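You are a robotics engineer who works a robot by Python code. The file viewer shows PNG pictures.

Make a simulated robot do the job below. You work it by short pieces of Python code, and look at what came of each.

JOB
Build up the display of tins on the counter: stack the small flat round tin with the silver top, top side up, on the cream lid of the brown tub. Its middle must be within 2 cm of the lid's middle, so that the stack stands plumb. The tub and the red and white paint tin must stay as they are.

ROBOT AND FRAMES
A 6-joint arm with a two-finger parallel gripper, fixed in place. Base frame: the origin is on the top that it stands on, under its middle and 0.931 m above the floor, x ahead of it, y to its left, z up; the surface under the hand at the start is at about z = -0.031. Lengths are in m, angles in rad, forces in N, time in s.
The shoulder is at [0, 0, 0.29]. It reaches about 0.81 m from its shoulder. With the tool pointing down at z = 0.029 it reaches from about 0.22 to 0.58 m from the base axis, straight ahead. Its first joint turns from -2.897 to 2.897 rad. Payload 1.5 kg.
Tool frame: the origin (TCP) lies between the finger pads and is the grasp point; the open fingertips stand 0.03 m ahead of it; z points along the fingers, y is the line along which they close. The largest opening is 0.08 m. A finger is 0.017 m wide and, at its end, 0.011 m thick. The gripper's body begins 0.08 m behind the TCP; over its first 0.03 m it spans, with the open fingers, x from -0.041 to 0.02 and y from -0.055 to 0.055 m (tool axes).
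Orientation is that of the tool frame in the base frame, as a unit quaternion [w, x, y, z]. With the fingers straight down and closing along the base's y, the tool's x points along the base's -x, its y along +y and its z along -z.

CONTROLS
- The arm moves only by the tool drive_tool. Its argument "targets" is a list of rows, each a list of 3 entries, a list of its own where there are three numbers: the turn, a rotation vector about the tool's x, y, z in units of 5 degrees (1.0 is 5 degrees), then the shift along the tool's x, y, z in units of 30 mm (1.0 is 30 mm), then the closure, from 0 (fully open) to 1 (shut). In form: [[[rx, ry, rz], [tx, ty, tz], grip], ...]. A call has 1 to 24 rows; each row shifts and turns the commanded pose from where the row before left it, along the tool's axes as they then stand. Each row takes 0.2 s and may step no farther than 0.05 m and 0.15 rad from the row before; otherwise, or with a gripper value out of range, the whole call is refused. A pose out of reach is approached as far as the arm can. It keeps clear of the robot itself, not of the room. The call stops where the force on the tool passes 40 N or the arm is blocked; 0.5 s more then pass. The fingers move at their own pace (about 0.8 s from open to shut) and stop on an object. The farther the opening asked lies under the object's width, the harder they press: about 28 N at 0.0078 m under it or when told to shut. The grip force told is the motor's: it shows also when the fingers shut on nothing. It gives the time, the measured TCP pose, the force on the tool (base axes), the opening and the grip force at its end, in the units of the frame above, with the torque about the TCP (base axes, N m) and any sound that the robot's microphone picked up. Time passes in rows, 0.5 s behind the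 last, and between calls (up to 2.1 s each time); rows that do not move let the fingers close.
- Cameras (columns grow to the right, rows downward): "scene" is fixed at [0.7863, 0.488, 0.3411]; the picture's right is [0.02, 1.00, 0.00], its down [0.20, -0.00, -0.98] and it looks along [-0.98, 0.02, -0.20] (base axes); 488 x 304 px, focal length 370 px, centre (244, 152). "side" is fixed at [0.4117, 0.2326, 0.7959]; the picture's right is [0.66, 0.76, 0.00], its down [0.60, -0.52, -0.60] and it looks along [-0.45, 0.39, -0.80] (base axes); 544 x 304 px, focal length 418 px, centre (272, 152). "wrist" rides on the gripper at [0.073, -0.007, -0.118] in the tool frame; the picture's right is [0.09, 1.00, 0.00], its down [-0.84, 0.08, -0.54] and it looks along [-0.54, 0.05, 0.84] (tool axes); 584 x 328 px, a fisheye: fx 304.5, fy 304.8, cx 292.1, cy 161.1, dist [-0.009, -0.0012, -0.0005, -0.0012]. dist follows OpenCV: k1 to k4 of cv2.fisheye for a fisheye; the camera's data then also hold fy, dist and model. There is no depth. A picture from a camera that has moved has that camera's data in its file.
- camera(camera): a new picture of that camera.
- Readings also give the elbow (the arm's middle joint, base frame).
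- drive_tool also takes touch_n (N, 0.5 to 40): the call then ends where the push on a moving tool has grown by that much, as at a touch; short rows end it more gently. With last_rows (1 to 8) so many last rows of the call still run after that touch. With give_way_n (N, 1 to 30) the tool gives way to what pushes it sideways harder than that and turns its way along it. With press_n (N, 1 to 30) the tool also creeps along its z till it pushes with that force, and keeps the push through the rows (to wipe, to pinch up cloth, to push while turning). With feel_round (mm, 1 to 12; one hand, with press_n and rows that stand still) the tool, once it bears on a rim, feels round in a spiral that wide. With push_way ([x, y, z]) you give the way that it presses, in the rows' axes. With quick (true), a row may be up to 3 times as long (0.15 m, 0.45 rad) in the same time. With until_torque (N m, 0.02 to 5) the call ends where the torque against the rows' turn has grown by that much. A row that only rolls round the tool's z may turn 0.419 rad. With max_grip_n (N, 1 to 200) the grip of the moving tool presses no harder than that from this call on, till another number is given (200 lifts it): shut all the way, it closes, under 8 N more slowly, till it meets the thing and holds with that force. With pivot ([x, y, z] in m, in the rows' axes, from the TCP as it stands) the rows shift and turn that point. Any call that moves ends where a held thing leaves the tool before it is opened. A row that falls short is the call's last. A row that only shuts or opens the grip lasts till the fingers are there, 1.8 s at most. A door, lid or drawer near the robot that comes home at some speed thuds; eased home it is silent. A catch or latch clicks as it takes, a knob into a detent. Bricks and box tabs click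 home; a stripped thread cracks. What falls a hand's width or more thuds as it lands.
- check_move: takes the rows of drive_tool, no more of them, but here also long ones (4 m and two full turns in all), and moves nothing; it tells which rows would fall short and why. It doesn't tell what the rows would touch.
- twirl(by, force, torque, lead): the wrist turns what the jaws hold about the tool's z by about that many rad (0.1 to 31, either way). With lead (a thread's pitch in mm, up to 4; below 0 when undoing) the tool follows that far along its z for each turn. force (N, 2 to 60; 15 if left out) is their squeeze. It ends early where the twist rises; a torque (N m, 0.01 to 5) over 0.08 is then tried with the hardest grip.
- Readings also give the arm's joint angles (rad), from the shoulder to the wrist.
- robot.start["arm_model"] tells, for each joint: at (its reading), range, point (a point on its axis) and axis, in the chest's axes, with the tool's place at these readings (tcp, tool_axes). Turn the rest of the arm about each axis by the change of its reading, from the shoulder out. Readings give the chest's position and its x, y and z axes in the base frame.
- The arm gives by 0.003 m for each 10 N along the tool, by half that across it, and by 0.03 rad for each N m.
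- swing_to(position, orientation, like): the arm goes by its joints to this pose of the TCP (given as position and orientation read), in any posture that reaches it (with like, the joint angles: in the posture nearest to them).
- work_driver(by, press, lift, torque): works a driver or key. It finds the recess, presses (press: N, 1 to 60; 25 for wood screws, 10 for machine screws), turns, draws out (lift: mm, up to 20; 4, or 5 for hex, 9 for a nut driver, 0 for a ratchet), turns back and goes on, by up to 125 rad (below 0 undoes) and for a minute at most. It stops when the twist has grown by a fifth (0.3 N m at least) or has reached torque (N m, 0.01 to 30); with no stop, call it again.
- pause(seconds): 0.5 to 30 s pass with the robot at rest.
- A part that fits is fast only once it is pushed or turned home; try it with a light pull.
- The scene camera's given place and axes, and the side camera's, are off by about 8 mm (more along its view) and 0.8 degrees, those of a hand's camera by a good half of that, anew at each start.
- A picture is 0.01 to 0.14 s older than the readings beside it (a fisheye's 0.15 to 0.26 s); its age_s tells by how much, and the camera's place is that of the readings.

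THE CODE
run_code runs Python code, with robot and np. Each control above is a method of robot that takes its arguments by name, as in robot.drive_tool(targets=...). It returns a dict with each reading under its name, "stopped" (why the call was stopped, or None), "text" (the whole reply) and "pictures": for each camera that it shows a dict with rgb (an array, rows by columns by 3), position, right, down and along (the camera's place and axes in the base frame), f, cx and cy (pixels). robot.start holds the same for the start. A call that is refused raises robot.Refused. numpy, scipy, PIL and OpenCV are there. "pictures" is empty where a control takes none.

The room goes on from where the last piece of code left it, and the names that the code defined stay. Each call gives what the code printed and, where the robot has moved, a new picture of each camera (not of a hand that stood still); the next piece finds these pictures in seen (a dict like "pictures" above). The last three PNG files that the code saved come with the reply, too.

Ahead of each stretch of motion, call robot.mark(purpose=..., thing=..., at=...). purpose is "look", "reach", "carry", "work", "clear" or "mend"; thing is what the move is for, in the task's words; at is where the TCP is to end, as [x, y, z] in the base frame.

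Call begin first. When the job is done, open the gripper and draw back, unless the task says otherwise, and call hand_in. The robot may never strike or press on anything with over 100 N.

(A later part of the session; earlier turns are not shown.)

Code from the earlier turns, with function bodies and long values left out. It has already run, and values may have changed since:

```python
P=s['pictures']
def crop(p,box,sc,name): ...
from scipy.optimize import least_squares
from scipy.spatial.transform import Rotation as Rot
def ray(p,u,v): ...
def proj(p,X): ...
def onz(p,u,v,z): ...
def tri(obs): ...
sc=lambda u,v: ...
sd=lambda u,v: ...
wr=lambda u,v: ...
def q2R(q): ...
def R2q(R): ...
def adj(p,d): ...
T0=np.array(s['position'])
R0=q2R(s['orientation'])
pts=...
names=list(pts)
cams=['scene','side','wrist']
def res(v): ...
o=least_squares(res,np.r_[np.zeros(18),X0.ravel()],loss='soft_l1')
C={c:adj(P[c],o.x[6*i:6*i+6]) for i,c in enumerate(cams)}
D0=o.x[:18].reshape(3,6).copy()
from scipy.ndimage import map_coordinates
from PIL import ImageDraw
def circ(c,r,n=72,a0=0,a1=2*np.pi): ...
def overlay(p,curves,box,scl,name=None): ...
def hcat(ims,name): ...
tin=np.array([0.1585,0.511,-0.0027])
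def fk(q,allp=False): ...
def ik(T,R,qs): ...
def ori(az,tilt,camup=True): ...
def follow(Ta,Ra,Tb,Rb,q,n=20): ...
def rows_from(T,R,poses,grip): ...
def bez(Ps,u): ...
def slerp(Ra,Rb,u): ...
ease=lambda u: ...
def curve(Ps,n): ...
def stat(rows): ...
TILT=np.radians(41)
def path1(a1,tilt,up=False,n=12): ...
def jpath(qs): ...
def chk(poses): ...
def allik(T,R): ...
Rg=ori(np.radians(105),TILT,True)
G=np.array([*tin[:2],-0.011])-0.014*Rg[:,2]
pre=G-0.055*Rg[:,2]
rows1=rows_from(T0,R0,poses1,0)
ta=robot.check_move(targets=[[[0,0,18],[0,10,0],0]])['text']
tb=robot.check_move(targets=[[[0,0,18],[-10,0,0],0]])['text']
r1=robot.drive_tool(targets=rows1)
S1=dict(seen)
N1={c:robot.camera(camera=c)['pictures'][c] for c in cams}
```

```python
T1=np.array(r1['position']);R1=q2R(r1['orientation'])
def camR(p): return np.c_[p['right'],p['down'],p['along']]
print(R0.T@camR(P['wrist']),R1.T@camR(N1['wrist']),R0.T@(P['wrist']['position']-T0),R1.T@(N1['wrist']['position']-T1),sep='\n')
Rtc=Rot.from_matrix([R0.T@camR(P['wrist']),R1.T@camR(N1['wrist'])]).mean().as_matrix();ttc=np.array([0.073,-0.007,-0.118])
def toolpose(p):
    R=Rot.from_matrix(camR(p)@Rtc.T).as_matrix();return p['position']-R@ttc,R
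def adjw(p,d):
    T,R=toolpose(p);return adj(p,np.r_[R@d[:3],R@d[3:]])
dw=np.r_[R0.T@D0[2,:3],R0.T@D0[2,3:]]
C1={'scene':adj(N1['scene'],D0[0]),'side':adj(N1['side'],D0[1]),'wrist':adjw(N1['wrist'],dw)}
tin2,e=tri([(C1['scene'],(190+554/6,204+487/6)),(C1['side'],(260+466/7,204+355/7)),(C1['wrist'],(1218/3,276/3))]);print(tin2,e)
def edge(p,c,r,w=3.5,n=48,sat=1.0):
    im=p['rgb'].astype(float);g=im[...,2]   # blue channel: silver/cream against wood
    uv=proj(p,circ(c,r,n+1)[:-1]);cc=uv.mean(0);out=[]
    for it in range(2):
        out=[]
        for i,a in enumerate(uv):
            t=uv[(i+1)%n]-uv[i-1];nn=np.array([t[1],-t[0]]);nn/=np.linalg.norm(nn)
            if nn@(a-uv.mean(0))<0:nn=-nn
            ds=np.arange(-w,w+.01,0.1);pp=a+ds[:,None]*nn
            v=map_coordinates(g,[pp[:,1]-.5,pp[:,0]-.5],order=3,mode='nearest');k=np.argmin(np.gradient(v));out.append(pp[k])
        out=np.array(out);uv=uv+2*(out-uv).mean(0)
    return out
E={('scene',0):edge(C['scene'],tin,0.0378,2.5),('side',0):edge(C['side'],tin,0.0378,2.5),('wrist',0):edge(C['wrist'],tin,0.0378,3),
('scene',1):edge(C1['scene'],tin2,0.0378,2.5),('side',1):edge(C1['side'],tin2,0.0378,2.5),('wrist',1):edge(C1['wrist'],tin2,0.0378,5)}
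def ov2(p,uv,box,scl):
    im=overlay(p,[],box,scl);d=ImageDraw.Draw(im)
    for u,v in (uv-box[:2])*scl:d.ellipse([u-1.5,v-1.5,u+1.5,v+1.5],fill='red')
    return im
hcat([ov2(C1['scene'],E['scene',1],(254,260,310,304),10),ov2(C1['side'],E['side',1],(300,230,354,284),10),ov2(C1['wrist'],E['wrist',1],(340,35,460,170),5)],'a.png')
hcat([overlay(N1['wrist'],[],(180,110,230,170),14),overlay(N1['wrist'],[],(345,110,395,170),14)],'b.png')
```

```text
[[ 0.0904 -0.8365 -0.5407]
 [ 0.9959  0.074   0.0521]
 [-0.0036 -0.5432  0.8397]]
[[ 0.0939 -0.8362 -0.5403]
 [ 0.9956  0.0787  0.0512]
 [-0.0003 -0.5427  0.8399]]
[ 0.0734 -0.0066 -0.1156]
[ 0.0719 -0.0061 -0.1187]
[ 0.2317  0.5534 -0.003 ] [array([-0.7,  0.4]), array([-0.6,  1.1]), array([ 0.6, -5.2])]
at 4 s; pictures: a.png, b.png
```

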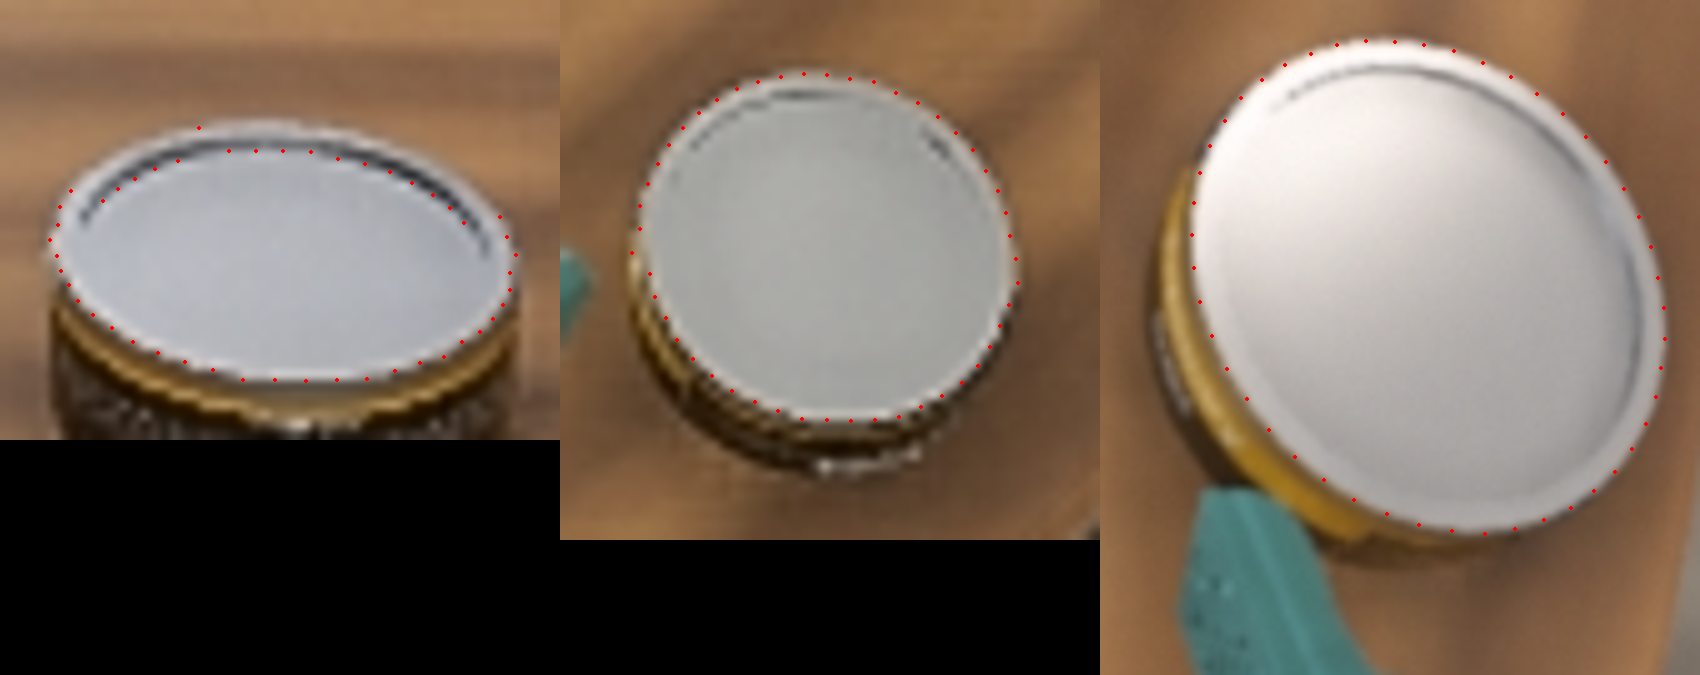

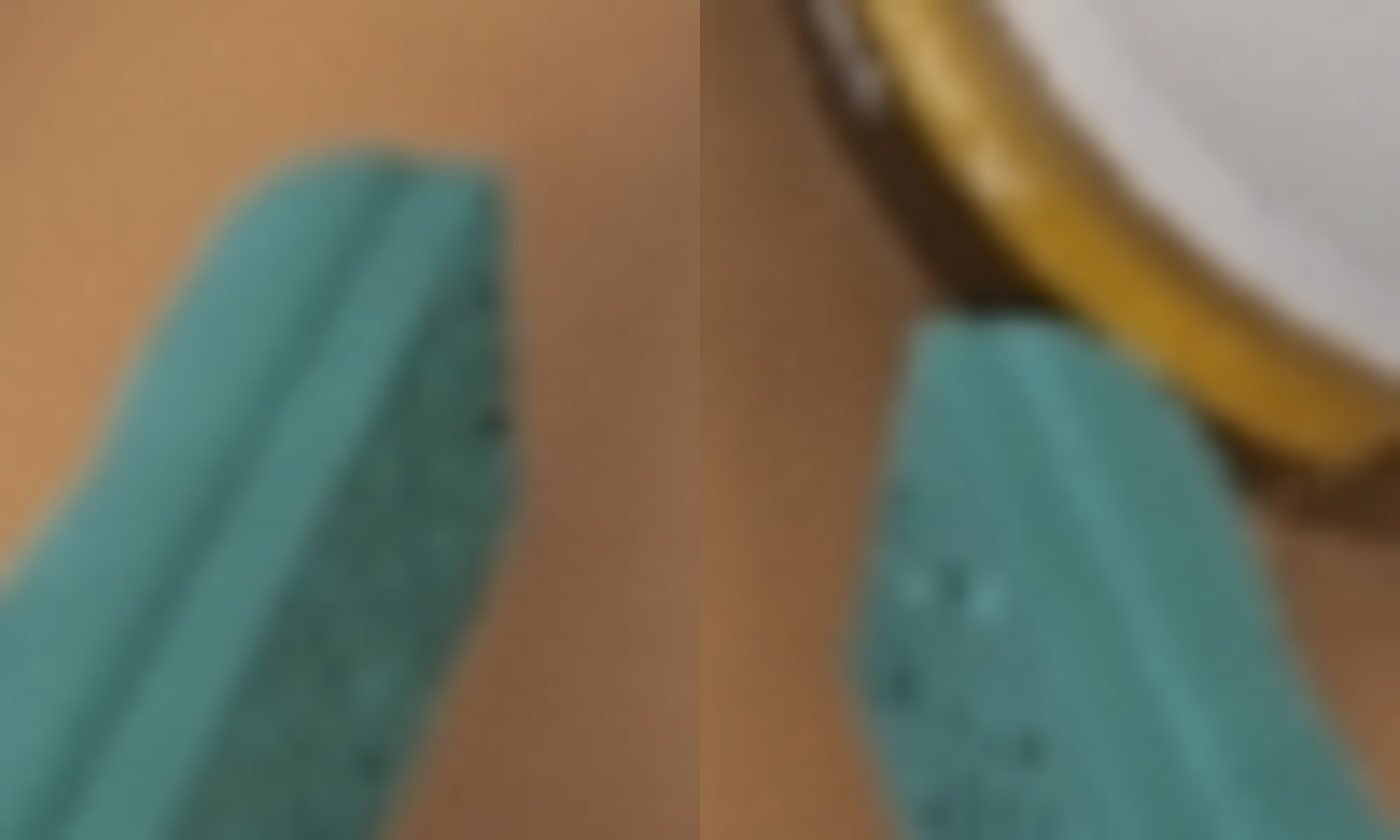

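```python
for k in(0,1):
    uv=E['scene',k];E['scene',k]=uv[uv[:,1]>uv[:,1].mean()-1.5]
TP=[toolpose(P['wrist']),toolpose(N1['wrist'])];print(TP[0][0],TP[1][0])
obs={n:(z,[((c,0),np.array(uv)/3) for c,uv in o_.items()]) for n,(z,o_) in pts.items() if n!='tin'}
obs['pTR'][1].append((('wrist',1),np.array([742,563])/3))
obs['cTR'][1].append((('wrist',1),np.array([200,869])/3))
kn=[(('scene',0),(0,-0.0455,0.03),(609/3,337/3)),(('scene',0),(0,0.0455,0.03),(727/3,337/3)),
(('side',0),(0,-0.0455,0.03),(446/3,354/3)),(('side',0),(0,0.0455,0.03),(576/3,283/3)),
(('scene',1),(0,0.050,0.03),(190+351/6,204+386/6)),(('scene',1),(0.008,-0.04,0.03),(190+293/6,204+226/6)),
(('side',1),(0.008,0.0455,0.03),(260+294/7,204+364/7)),
(('wrist',1),(0.008,-0.04,0.03),(180+503/14,110+160/14)),(('wrist',1),(-0.008,-0.04,0.03),(180+522/14,110+520/14)),
(('wrist',1),(0.008,0.04,0.03),(345+218/14,110+315/14)),(('wrist',1),(-0.008,0.04,0.03),(345+143/14,110+670/14))]
nm=list(obs);PP=[P,N1]
def camset(v):
    Cs={}
    for k in(0,1):
        Cs['scene',k]=adj(PP[k]['scene'],v[0:6]);Cs['side',k]=adj(PP[k]['side'],v[6:12])
        Cs['wrist',k]=adj(adjw(PP[k]['wrist'],v[12:18]),v[26+6*k:32+6*k])
    return Cs
def cres(p,uv,c,r):
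    X=np.array([onz(p,u,w,c[2]) for u,w in uv]);d=X-c;n=np.linalg.norm(d,axis=1)
    Y=c+d/n[:,None]*r;return np.sign(n-r)*np.linalg.norm(proj(p,Y)-uv,axis=1)
def res2(v,show=False):
    Cs=camset(v);r=[]
    for i in range(3):
        k=0.6 if i==2 else 1
        r+=list(v[6*i:6*i+3]/(0.006*k))+list(v[6*i+3:6*i+6]/(0.01*k))
    for k in(0,1): r+=list(v[26+6*k:29+6*k]/0.0007)+list(v[29+6*k:32+6*k]/0.002)
    zt=v[24];r.append((zt+0.0305)/0.002);r.append(v[25]/0.002)
    for n,x in zip(nm,v[38:].reshape(-1,3)):
        z,o_=obs[n]
        if z is not None:r.append((x[2]-zt)/0.0005)
        for c,uv in o_:
            e=proj(Cs[c],x)[0]-uv;r+=list(e/0.5)
            if show and c[1]==1:print(n,c,e)
    for c,x,uv in kn:
        T,R=TP[c[1]];e=proj(Cs[c],T+v[26+6*c[1]:29+6*c[1]]+R@(np.array(x)+[0,0,v[25]]))[0]-uv;r+=list(e/0.8)
        if show:print(c,x,e)
    for c,uv in E.items():
        cc=np.r_[v[18+2*c[1]:20+2*c[1]],v[22]];e=cres(Cs[c],uv[::2],cc,v[23]);r+=list(e/0.7)
        if show:print(c,e.mean(),e.std())
    return np.array(r)
X0=np.array([o.x[18:].reshape(-1,3)[names.index(n)] for n in nm])
v0=np.r_[D0[0],D0[1],dw,tin[:2],tin2[:2],-0.003,0.0378,-0.0305,0,np.zeros(12),X0.ravel()]
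o2=least_squares(res2,v0,loss='soft_l1',x_scale=0.003,max_nfev=30);V=o2.x
res2(V,True);print(o2.cost,V[:18].reshape(3,6),V[18:26],V[26:38],sep='\n');print(dict(zip(nm,V[38:].reshape(-1,3)))['lid'])
Cs=camset(V);tin2=np.r_[V[20:23]]
cv=[(circ(tin2,V[23]),'red'),(circ([*tin2[:2],V[24]],V[23]),'lime'),(circ(tin2-[0,0,0.008],V[23]+0.001),'cyan')]
hcat([overlay(Cs['scene',1],cv,(254,260,310,304),10),overlay(Cs['side',1],cv,(300,230,354,284),10),overlay(Cs['wrist',1],cv,(340,35,460,170),5)],'a.png')
```

```text
[-0.095   0.4435  0.2747] [0.1708 0.4671 0.038 ]
pTR ('wrist', 1) [-0.2659  0.2102]
cTR ('wrist', 1) [-0.2279  0.1211]
('scene', 0) (0, -0.0455, 0.03) [0.4504 0.0944]
('scene', 0) (0, 0.0455, 0.03) [-0.4073  0.1549]
('side', 0) (0, -0.0455, 0.03) [ 0.0038 -0.8081]
('side', 0) (0, 0.0455, 0.03) [-0.1626 -0.8659]
('scene', 1) (0, 0.05, 0.03) [-0.033  -0.9002]
('scene', 1) (0.008, -0.04, 0.03) [-0.3759 -0.3561]
('side', 1) (0.008, 0.0455, 0.03) [-1.1788 -0.3872]
('wrist', 1) (0.008, -0.04, 0.03) [1.3888 0.5158]
('wrist', 1) (-0.008, -0.04, 0.03) [ 1.051 -0.351]
('wrist', 1) (0.008, 0.04, 0.03) [-0.5134  0.4504]
('wrist', 1) (-0.008, 0.04, 0.03) [-0.3933 -0.8372]
('scene', 0) 0.5997347341796213 1.3361443073578911
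('side', 0) -0.12104873287446975 0.16373208107559328
('wrist', 0) 0.3083813047708388 0.19726992499282536
('scene', 1) -0.08040735390820063 0.12545766044327128
('side', 1) -0.06463930560175406 0.1865813350514613
('wrist', 1) -0.041016611136528096 0.10338427161046101
38.688312258816445
[[-0.0047 -0.0038 -0.0053  0.0023 -0.0057  0.0071]
 [ 0.0017  0.0049  0.0033  0.009  -0.0114  0.005 ]
 [ 0.0089  0.0035 -0.0021  0.0079  0.0024  0.0087]]
[ 0.1608  0.51    0.2334  0.5538 -0.0037  0.0378 -0.033  -0.0002]
[ 0.0005  0.0001 -0.0003  0.0004  0.0001 -0.0006 -0.0004 -0.0001  0.0006 -0.0001  0.0007  0.0006]
[0.1602 0.6912 0.1452]
at 4 s; pictures: a.png
```

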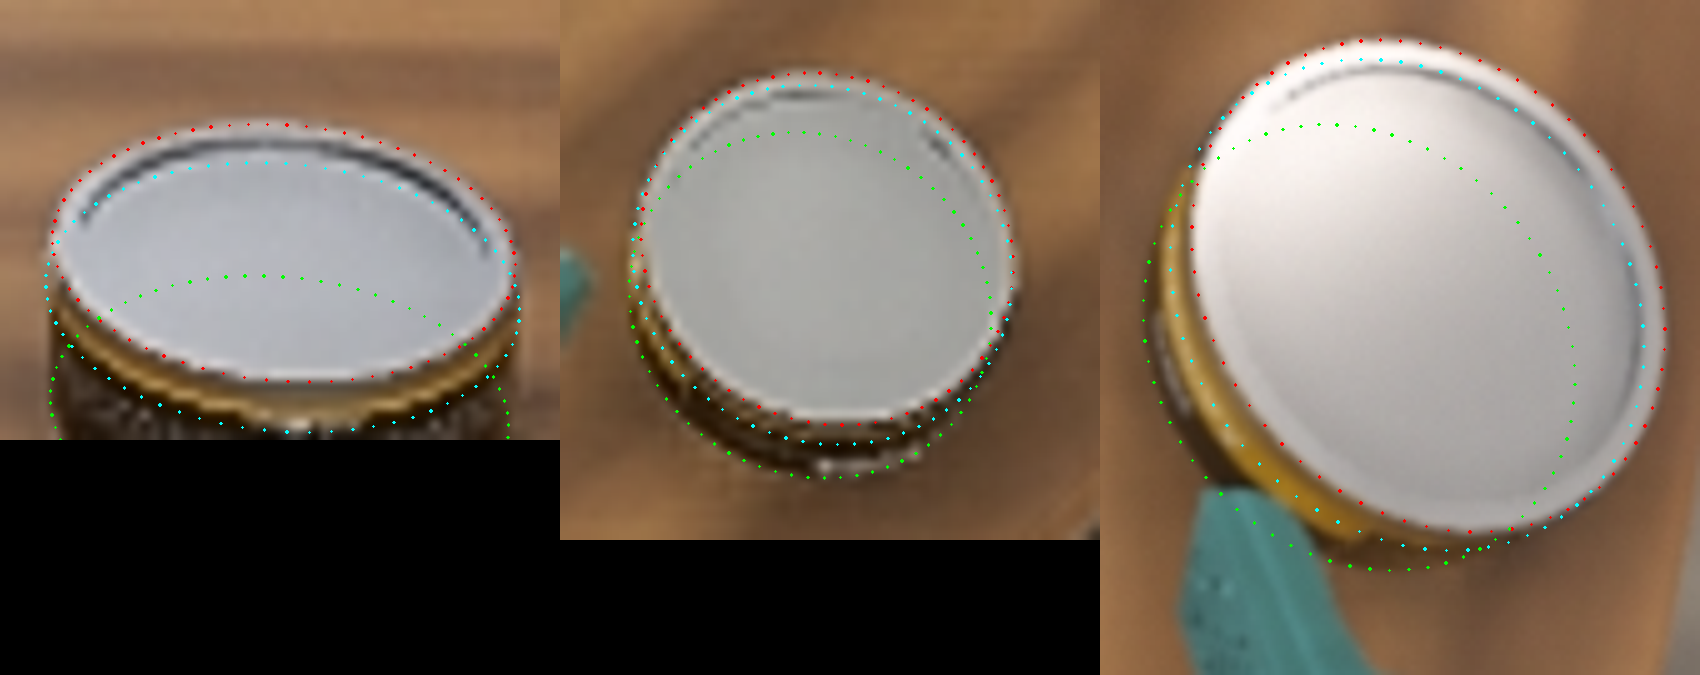

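```python
lid=dict(zip(nm,V[38:].reshape(-1,3)))['lid'].copy()
Tc=(T1+TP[1][0])/2;Rc=Rot.from_matrix([R1,TP[1][1],Rg]).mean().as_matrix()
Rg=ori(np.radians(100),TILT,True)
G=np.array([*tin2[:2],-0.011])-0.014*Rg[:,2];pre=G-0.045*Rg[:,2]
X,ss=curve([Tc,(Tc+pre)/2+[0.012,-0.018,0.02],pre],8)
ps=[(x,slerp(Rc,Rg,u)) for x,u in zip(X,ss)]
q=np.array(r1['joint angles'])
for T,R in ps+[(G,Rg)]:
    q,e=ik(T,R,q);print(T,q.round(2),round(e,4))
rows=rows_from(Tc,Rc,ps,0);t=robot.check_move(targets=rows_from(Tc,Rc,ps+[(G,Rg)],0))['text'];print(t,stat(rows))
if 'every row' in t:
    robot.mark(purpose='reach',thing='small flat round tin with the silver top',at=pre.tolist())
    r2=robot.drive_tool(targets=rows);print(r2['text']);print(pre,np.array(R2q(Rg)))
```

```text
[0.1735 0.4681 0.0392] [-1.    0.89  0.    1.86  1.66  0.6   0.44] 0.0
[0.1827 0.4699 0.0422] [-0.98  0.89  0.    1.84  1.62  0.6   0.49] 0.0
[0.1965 0.4746 0.0451] [-0.96  0.9   0.    1.79  1.55  0.6   0.56] 0.0
[0.2117 0.483  0.0457] [-0.95  0.92  0.    1.73  1.48  0.59  0.65] 0.0
[0.2248 0.4943 0.0431] [-0.94  0.96  0.    1.65  1.41  0.59  0.74] 0.0
[0.2337 0.5052 0.0387] [-0.94  0.99  0.    1.58  1.37  0.58  0.81] 0.0
[0.2386 0.5129 0.035 ] [-0.95  1.02  0.    1.53  1.34  0.57  0.86] 0.0
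[0.2402 0.5157 0.0335] [-0.95  1.03  0.    1.51  1.33  0.57  0.87] 0.0
[ 0.235   0.5448 -0.0004] [-0.99  1.17  0.    1.35  1.32  0.54  0.95] 0.0
every row is in reach (np.float64(0.016125891730905135), np.float64(0.017428352528603037))
t: 6.2
position: [0.2386, 0.517, 0.0351]
orientation: [-0.269, 0.602, 0.718, 0.223]
contact_force: [0.0, 0.5, 0.2]
ft_torque: [0.01, -0.01, 0.04]
opening: 0.0801
finger_force: 0.0
joint angles: [-0.949, 1.03, 0.0, 1.506, 1.311, 0.572, 0.897]
elbow: [0.1568, 0.2182, 0.42]
joints allow a turn about the tool's z of: [2.094, -3.84]
chest position: [0.0002, 0.001, 0.2901]
chest axes: [[1.0, 0.0, 0.0], [0.0, 1.0, 0.0], [0.0, 0.0, 1.0]]
[0.2402 0.5157 0.0335] [-0.2683  0.6021  0.7175  0.2251]
at 6 s; pictures: scene, wrist, side
```

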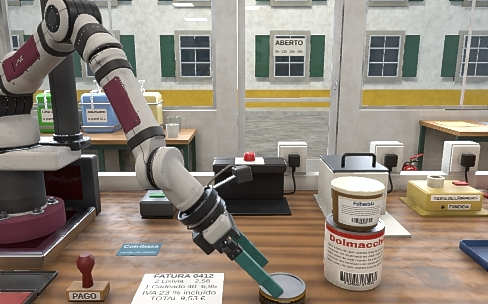

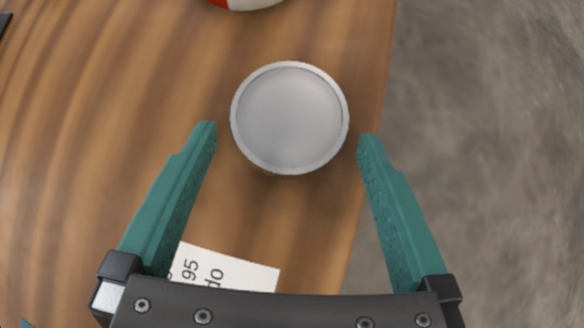

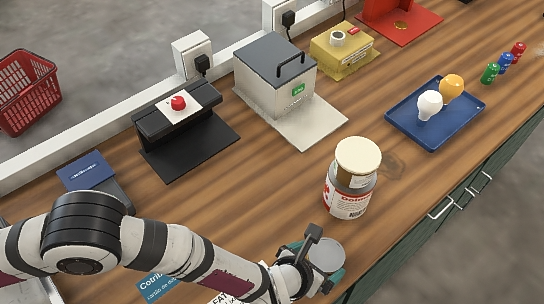

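```python
W2=robot.camera(camera='wrist')['pictures']['wrist'];S2=dict(seen)
T2,R2=toolpose(W2);cw=adjw(W2,V[12:18]);print(T2,Rot.from_matrix(Rg.T@R2).as_rotvec())
uv=edge(cw,tin2,0.0378,3)
f=least_squares(lambda v:cres(cw,uv,np.r_[v[:2],tin2[2]],v[2]),[*tin2[:2],0.0378],loss='soft_l1',f_scale=0.3,x_scale=0.001);print(f.x,np.round(f.fun,1))
tin3=np.r_[f.x[:2],tin2[2]];print('tin in tool',R2.T@(tin3-T2))
for c,x,u in kn[-4:]:
    d=R2.T@ray(cw,*u);p0=R2.T@(cw['position']-T2);print(x,p0+d*(0.03-p0[2])/d[2])
fing=[T2+R2@np.array([x,y,z]) for x in(0.008,-0.008) for y in(-.04,.04) for z in np.linspace(-0.06,0.075,28)]
overlay(cw,[(circ(tin3,f.x[2]),'red'),(np.array(fing),'yellow')],(120,30,460,320),4,'a.png')
cs=adj(S2['scene'],V[:6]);cd=adj(S2['side'],V[6:12])
cv=[(circ(tin3,f.x[2]),'red'),(np.array([T2+R2@np.array([x,y,0.03]) for x in(0.0085,-0.0085) for y in(-.04,.04,.051)]),'yellow')]
hcat([overlay(cs,cv,(230,234,320,304),10),overlay(cd,cv,(280,220,360,300),10)],'b.png')
```

```text
[0.2382 0.5162 0.035 ] [0.0067 0.0016 0.0027]
[0.2316 0.5548 0.0379] [ 0.1 -0.2  0.1 -0.1 -0.2 -0.   0.1 -0.1  0.   0.  -0.1 -0.   0.2  0.2  0.   0.1 -0.2  0.1  0.   0.  -0.1  0.1  0.   0.1  0.3 -0.2 -0.2 -0.3 -0.2
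  0.1  0.2 -0.1 -0.1  0.1 -0.3  0.   0.1  0.2 -0.2  0.3  0.   0.   0.1  0.  -0.1 -0.  -0.   0. ]
tin in tool [0.0041 0.0006 0.055 ]
(0.008, -0.04, 0.03) [ 0.0082 -0.0407  0.03  ]
(-0.008, -0.04, 0.03) [-0.0084 -0.0406  0.03  ]
(0.008, 0.04, 0.03) [0.0082 0.0404 0.03  ]
(-0.008, 0.04, 0.03) [-0.0087  0.0406  0.03  ]
at 6 s; pictures: a.png, b.png
```

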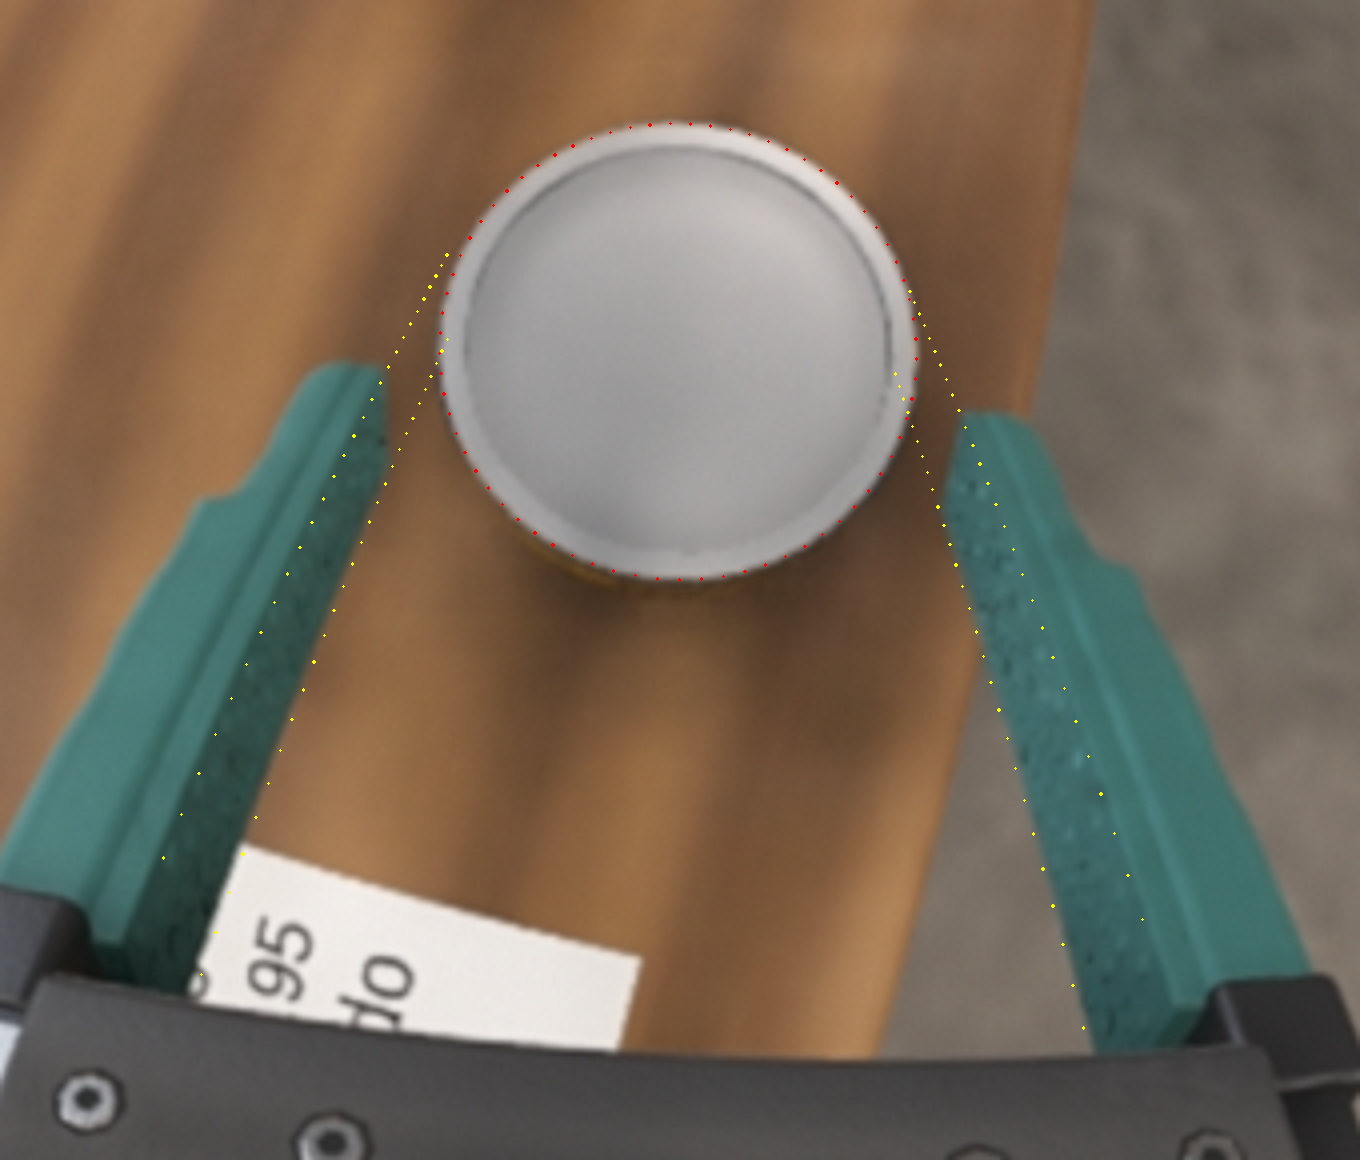

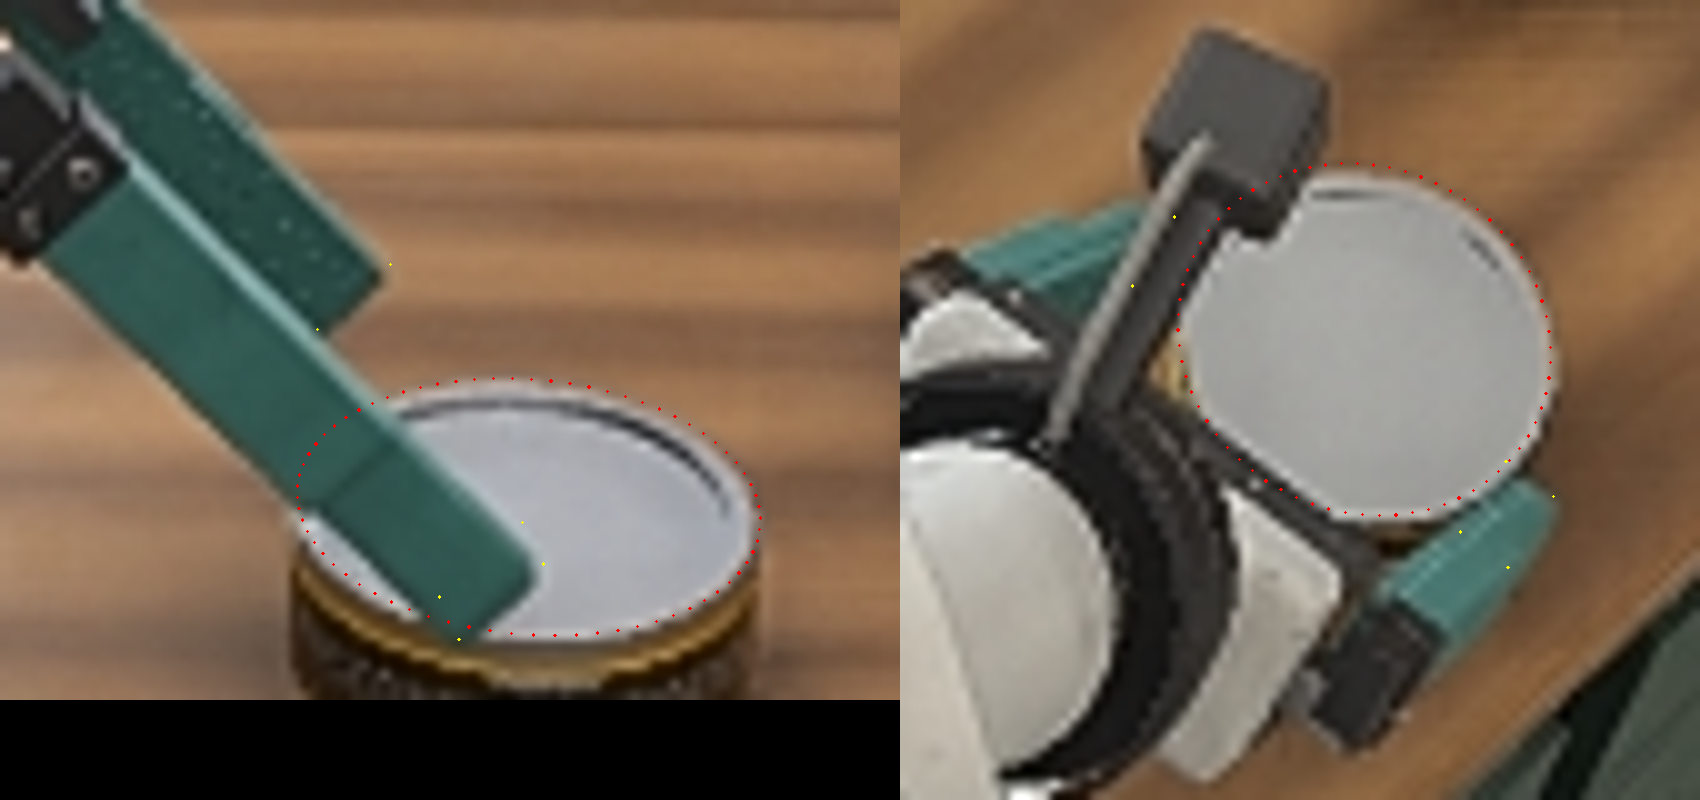

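```python
Rc=Rot.from_matrix([R2,q2R(r2['orientation']),Rg]).mean().as_matrix()
G=np.array([*tin3[:2],-0.0105])-0.014*R2[:,2]
d=R2.T@(G-T2);print(d)
ss=np.diff(ease(np.linspace(0,1,8)))
rows=[[[0,0,0],(d*u/0.03).tolist(),0] for u in ss]
robot.mark(purpose='reach',thing='small flat round tin with the silver top',at=G.tolist())
r3=robot.drive_tool(targets=rows,touch_n=4);print(r3['text'],G)
```

```text
[-0.0004  0.0007  0.0461]
t: 8.7
position: [0.235, 0.5445, -0.0004]
orientation: [-0.269, 0.603, 0.717, 0.223]
contact_force: [0.1, 0.0, -0.2]
ft_torque: [0.01, 0.0, 0.01]
opening: 0.0801
finger_force: 0.1
joint angles: [-0.993, 1.176, 0.0, 1.333, 1.295, 0.548, 0.97]
elbow: [0.1582, 0.2415, 0.3775]
joints allow a turn about the tool's z of: [2.094, -3.84]
chest position: [0.0002, 0.001, 0.2901]
chest axes: [[1.0, 0.0, 0.0], [0.0, 1.0, 0.0], [0.0, 0.0, 1.0]] [0.2333 0.5458 0.0001]
at 9 s; pictures: scene, wrist, side
```

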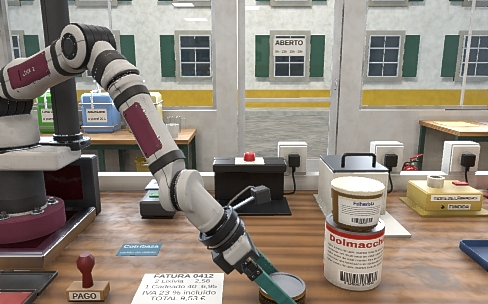

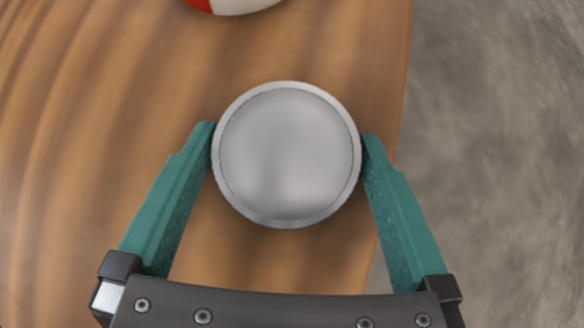

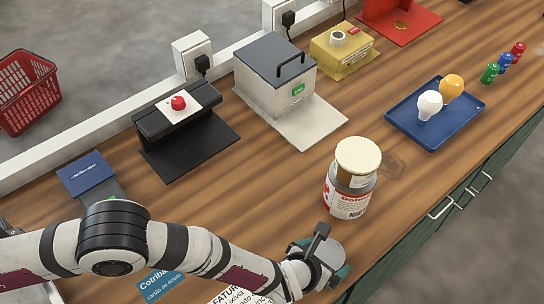

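```python
S3=dict(seen)
robot.mark(purpose='reach',thing='small flat round tin with the silver top',at=G.tolist())
r4=robot.drive_tool(targets=[[[0,0,0],[0,0,0],1]]);print(r4['text'])
def tin_in_tool(W,c0):
    T,R=toolpose(W);cw=adjw(W,V[12:18]);uv=edge(cw,T+R@c0,0.0379,4)
    f=least_squares(lambda v:cres(cw,uv,v,0.0379),T+R@c0,loss='soft_l1',f_scale=0.3,x_scale=0.001)
    return R.T@(f.x-T),f.x,f.fun.std(),cw
W4=robot.camera(camera='wrist')['pictures']['wrist']
c0=R2.T@(tin3-G)
print(tin_in_tool(S3['wrist'],c0)[:3]);ct,cwld,sd_,cw=tin_in_tool(W4,c0);print(ct,cwld,sd_,toolpose(W4)[0])
overlay(cw,[(circ(cwld,0.0379),'red')],(150,60,430,260),4,'a.png')
```

```text
t: 9.6
position: [0.235, 0.5446, -0.0004]
orientation: [-0.269, 0.603, 0.717, 0.223]
contact_force: [-0.5, 0.6, 0.8]
mean force: [0.05, 0.09, -0.17]
ft_torque: [-0.02, 0.05, 0.0]
opening: 0.0726
finger_force: 28.0
joint angles: [-0.993, 1.176, 0.0, 1.333, 1.295, 0.548, 0.97]
elbow: [0.1582, 0.2415, 0.3775]
joints allow a turn about the tool's z of: [2.094, -3.84]
chest position: [0.0002, 0.001, 0.2901]
chest axes: [[1.0, 0.0, 0.0], [0.0, 1.0, 0.0], [0.0, 0.0, 1.0]]
(array([ 0.0047, -0.0004,  0.0088]), array([ 0.2323,  0.5544, -0.0053]), np.float64(0.1757170421076266))
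[ 0.0043 -0.0001  0.0082] [ 0.2327  0.5538 -0.005 ] 0.4445123356098739 [ 0.2343  0.5453 -0.0017]
at 10 s; pictures: scene, wrist, side, a.png
```

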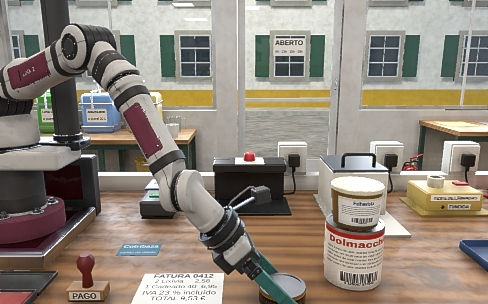

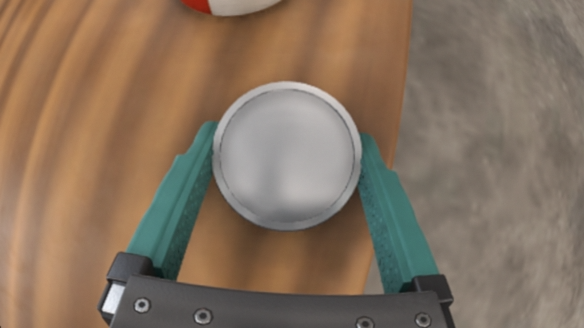

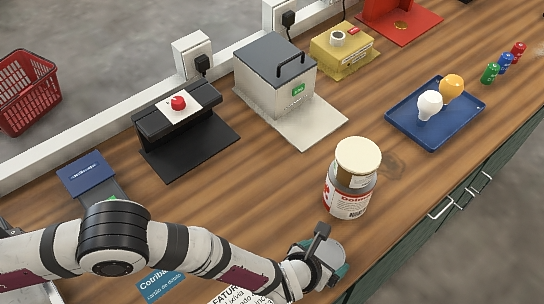

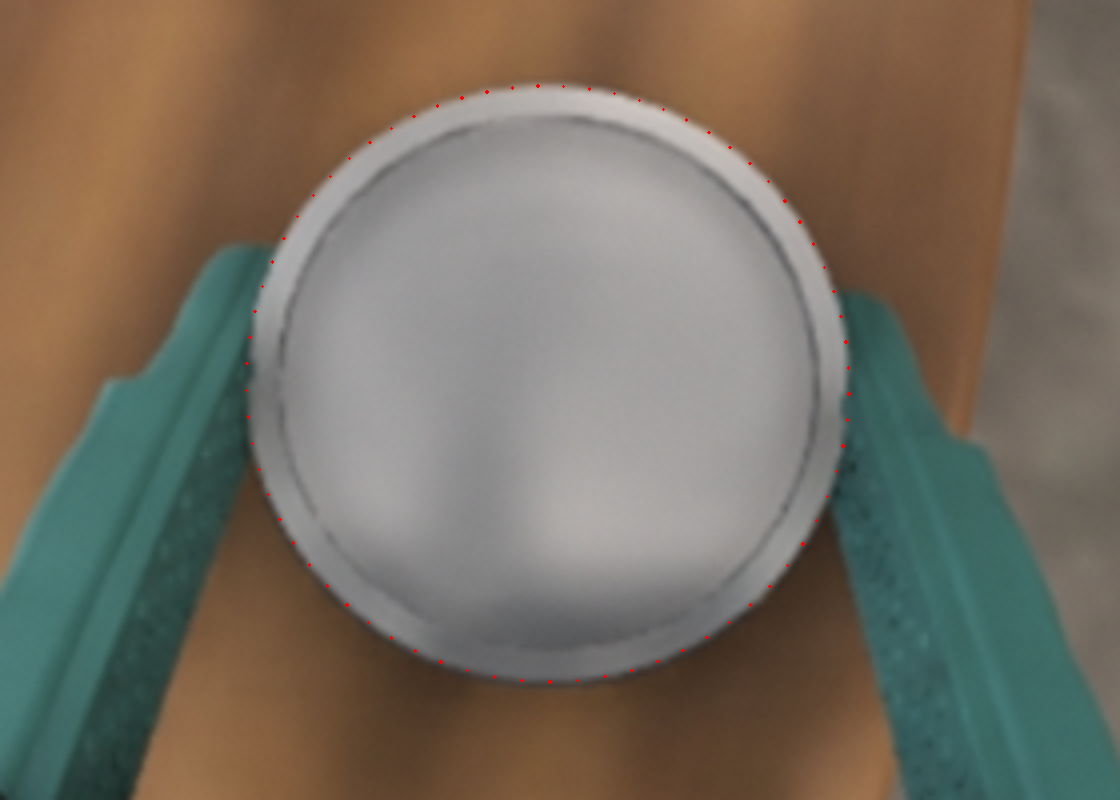

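```python
T4,R4=toolpose(W4);Tc=(T4+np.array(r4['position']))/2;Rc=Rot.from_matrix([R4,q2R(r4['orientation'])]).mean().as_matrix()
Rl=Rot.from_euler('z',-11,degrees=True).as_matrix()@Rc
off=Rl@ct
L=np.array([lid[0]-off[0]-0.0005,lid[1]-off[1],Tc[2]+(lid[2]-V[24])]);H=L+[0,0,0.02];print(L)
X,ss=curve([Tc,Tc+[0,0,0.17],Tc+[0.003,-0.01,0.275],H+[0.012,-0.03,0.035],H],17)
ps=[(x,slerp(Rc,Rl,u**2)) for x,u in zip(X,ss)]
q=np.array(r4['joint angles']);clear=[]
for T,R in ps:
    q,e=ik(T,R,q);c=T+R@ct;dh=np.linalg.norm(c[:2]-lid[:2])-0.038-0.052;dz=T[2]-L[2]
    clear.append(np.hypot(max(dh,0),max(dz,0)));print(T,q.round(2),round(e,4),round(clear[-1],3))
rows=rows_from(Tc,Rc,ps,1);t=robot.check_move(targets=rows_from(Tc,Rc,ps+[(L,Rl)],1))['text'];print(t,stat(rows))
dd=np.abs(seen['side']['rgb'][130:215,325:390].astype(float)-P['side']['rgb'][130:215,325:390]).mean();print('stack diff',dd)
if 'every row' in t and min(clear)>0.0195 and dd<8:
    robot.mark(purpose='carry',thing='small flat round tin with the silver top',at=H.tolist())
    r5=robot.drive_tool(targets=rows);print(r5['text'],H)
```

```text
[0.1596 0.6826 0.1772]
[0.2346 0.545  0.002 ] [-0.99  1.17  0.    1.35  1.3   0.55  0.96] 0.0 0.066
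[0.2346 0.5449 0.011 ] [-0.99  1.14  0.    1.36  1.28  0.55  0.99] 0.0 0.066
[0.2347 0.5449 0.0256] [-0.99  1.1   0.    1.38  1.24  0.55  1.03] 0.0 0.066
[0.2346 0.5448 0.0454] [-0.99  1.05  0.    1.4   1.19  0.56  1.09] 0.0 0.066
[0.2345 0.5449 0.0697] [-0.99  0.99  0.    1.42  1.12  0.57  1.17] 0.0 0.066
[0.234  0.5455 0.0976] [-1.    0.93  0.    1.44  1.03  0.58  1.27] 0.0 0.065
[0.2328 0.5472 0.1281] [-1.    0.86  0.    1.44  0.93  0.6   1.39] 0.0 0.063
[0.2302 0.5514 0.16  ] [-1.02  0.8   0.    1.43  0.81  0.62  1.53] 0.0 0.058
[0.2248 0.5604 0.191 ] [-1.04  0.76  0.    1.39  0.68  0.65  1.69] 0.0 0.05
[0.2148 0.5776 0.2161] [-1.08  0.75  0.    1.31  0.55  0.68  1.87] 0.0 0.048
[0.2012 0.602  0.2277] [-1.13  0.78  0.    1.2   0.43  0.7   2.04] 0.0 0.05
[0.1878 0.6264 0.2272] [-1.18  0.84  0.    1.09  0.33  0.71  2.18] 0.0 0.05
[0.1769 0.6471 0.221 ] [-1.22  0.91  0.    0.98  0.25  0.72  2.3 ] 0.0 0.044
[0.1687 0.6632 0.2129] [-1.25  0.98  0.    0.88  0.19  0.73  2.39] 0.0 0.036
[0.1633 0.6743 0.2051] [-1.27  1.03  0.    0.81  0.14  0.75  2.45] 0.0 0.028
[0.1605 0.6806 0.1994] [-1.28  1.06  0.    0.76  0.11  0.75  2.49] 0.0 0.022
[0.1596 0.6826 0.1972] [-1.28  1.07  0.    0.74  0.1   0.75  2.5 ] 0.0 0.02
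every row is in reach (np.float64(0.02295571450750571), np.float64(0.03275510311599469))
stack diff 1.245188536953243
t: 13.5
position: [0.1604, 0.6809, 0.2]
orientation: [-0.246, 0.667, 0.658, 0.25]
contact_force: [0.1, -0.2, -1.8]
ft_torque: [-0.01, 0.02, 0.0]
opening: 0.0726
finger_force: 27.5
joint angles: [-1.285, 1.072, 0.0, 0.742, 0.096, 0.757, 2.503]
elbow: [0.0781, 0.2681, 0.4079]
joints allow a turn about the tool's z of: [0.524, -5.411]
chest position: [0.0002, 0.001, 0.2901]
chest axes: [[1.0, 0.0, 0.0], [0.0, 1.0, 0.0], [0.0, 0.0, 1.0]] [0.1596 0.6826 0.1972]
at 13 s; pictures: scene, wrist, side
```

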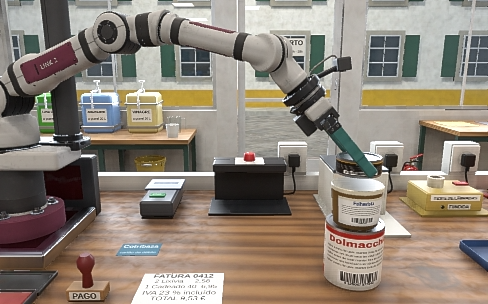

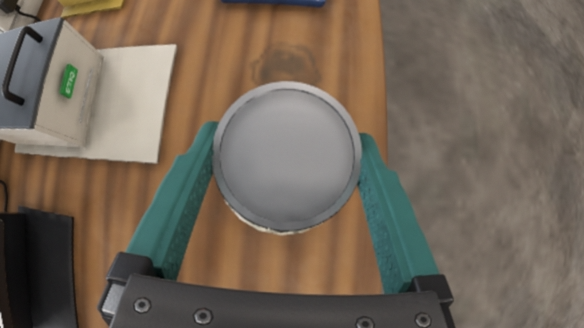

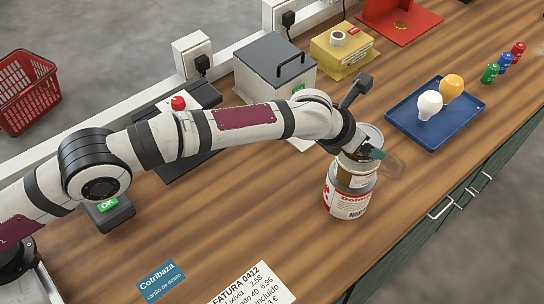

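```python
S5=dict(seen);W5=robot.camera(camera='wrist')['pictures']['wrist']
ct5,c5,sd_,cw=tin_in_tool(W5,ct);T5,R5=toolpose(W5);print(ct5,c5,sd_,T5,lid)
cs=adj(S5['scene'],V[:6]);cd=adj(S5['side'],V[6:12])
cv=[(circ(c5,0.0379),'red'),(circ(c5-[0,0,0.028],0.0379),'cyan'),(circ(lid,0.045),'lime')]
hcat([overlay(cs,cv,(320,135,400,215),8),overlay(cd,cv,(325,110,395,180),8),overlay(cw,cv,(200,70,380,250),3)],'a.png')
overlay(cs,[],(300,110,420,235),8,'b.png')
```

```text
[ 0.0043 -0.0001  0.0084] [0.1595 0.6899 0.1956] 1.7410029929919246 [0.1595 0.6812 0.1992] [0.1602 0.6912 0.1452]
at 13 s; pictures: a.png, b.png
```

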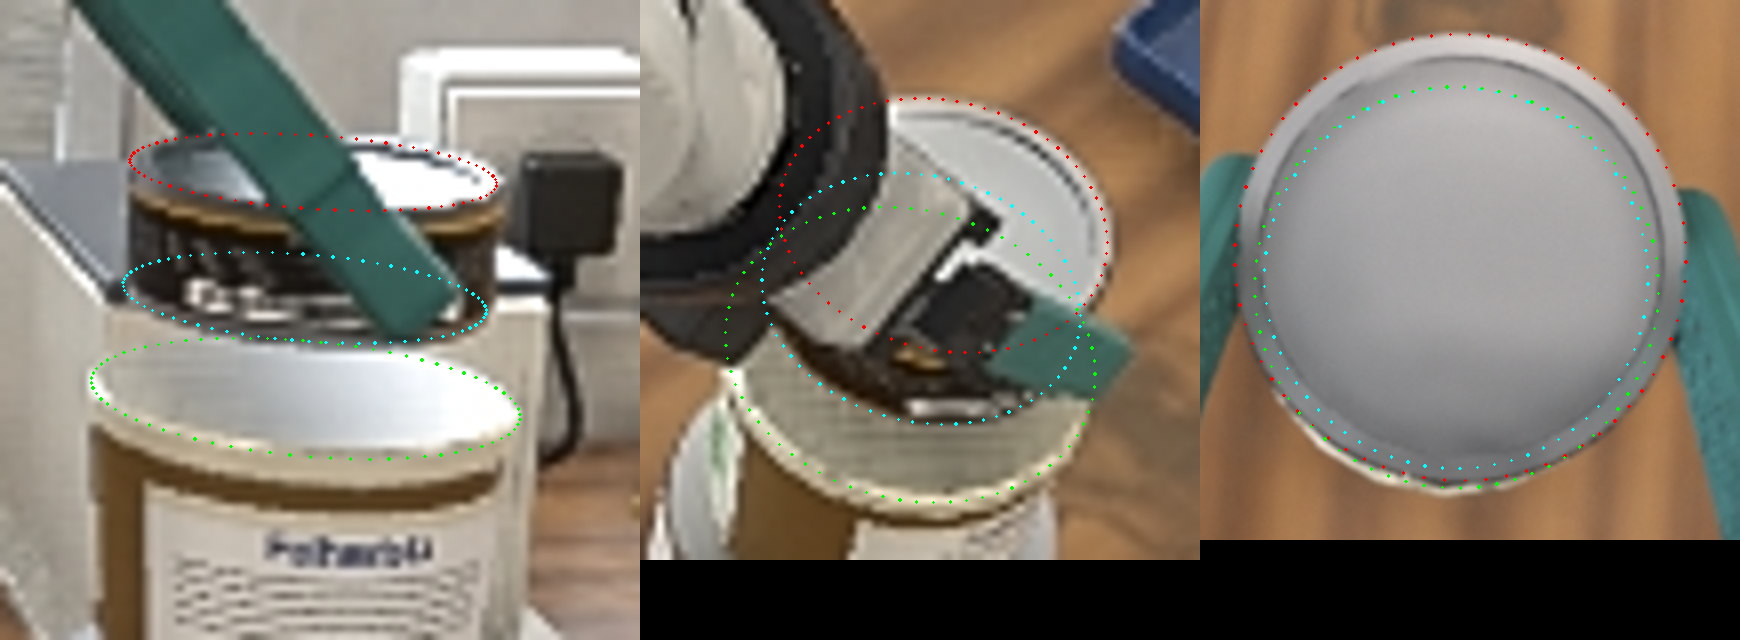

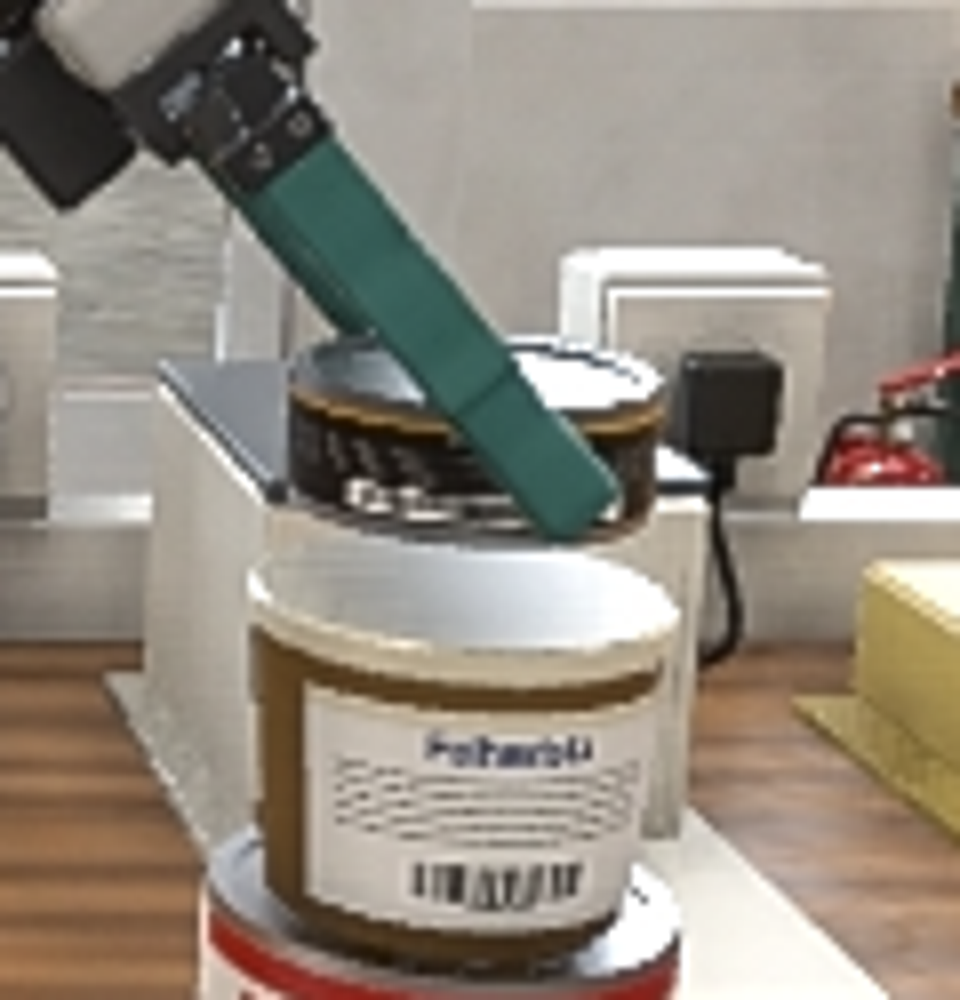

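```python
steps=[3,5,5,3,2,1.5]+[1]*9
rows=[]
for i,sx in enumerate(steps):
    d=np.array([-0.0003 if i<4 else 0,-0.0001 if i<4 else 0,-sx/1000]);rows.append([[0,0,0],(R5.T@d/0.03).tolist(),1])
robot.mark(purpose='carry',thing='small flat round tin with the silver top',at=[0.1587,0.6807,0.177])
r6=robot.drive_tool(targets=rows,touch_n=2);print(r6['text'])
S6={c:robot.camera(camera=c)['pictures'][c] for c in cams}
hcat([overlay(S6['scene'],[],(310,130,410,235),8),overlay(S6['side'],[],(310,110,400,225),7)],'b.png')
```

```text
t: 15.5
position: [0.1581, 0.6826, 0.1805]
orientation: [-0.246, 0.667, 0.657, 0.25]
contact_force: [0.4, 0.6, 0.0]
ft_torque: [-0.02, 0.04, -0.02]
opening: 0.0726
finger_force: 28.0
joint angles: [-1.286, 1.093, 0.0, 0.768, 0.131, 0.703, 2.496]
elbow: [0.0817, 0.2676, 0.4018]
joints allow a turn about the tool's z of: [0.524, -5.411]
chest position: [0.0002, 0.001, 0.2901]
chest axes: [[1.0, 0.0, 0.0], [0.0, 1.0, 0.0], [0.0, 0.0, 1.0]]
stopped in row 8: the force on the tool changed by as much as was asked; the commanded pose now lies on the row's line, as far along as the tool got
at 16 s; pictures: scene, wrist, side, b.png
```

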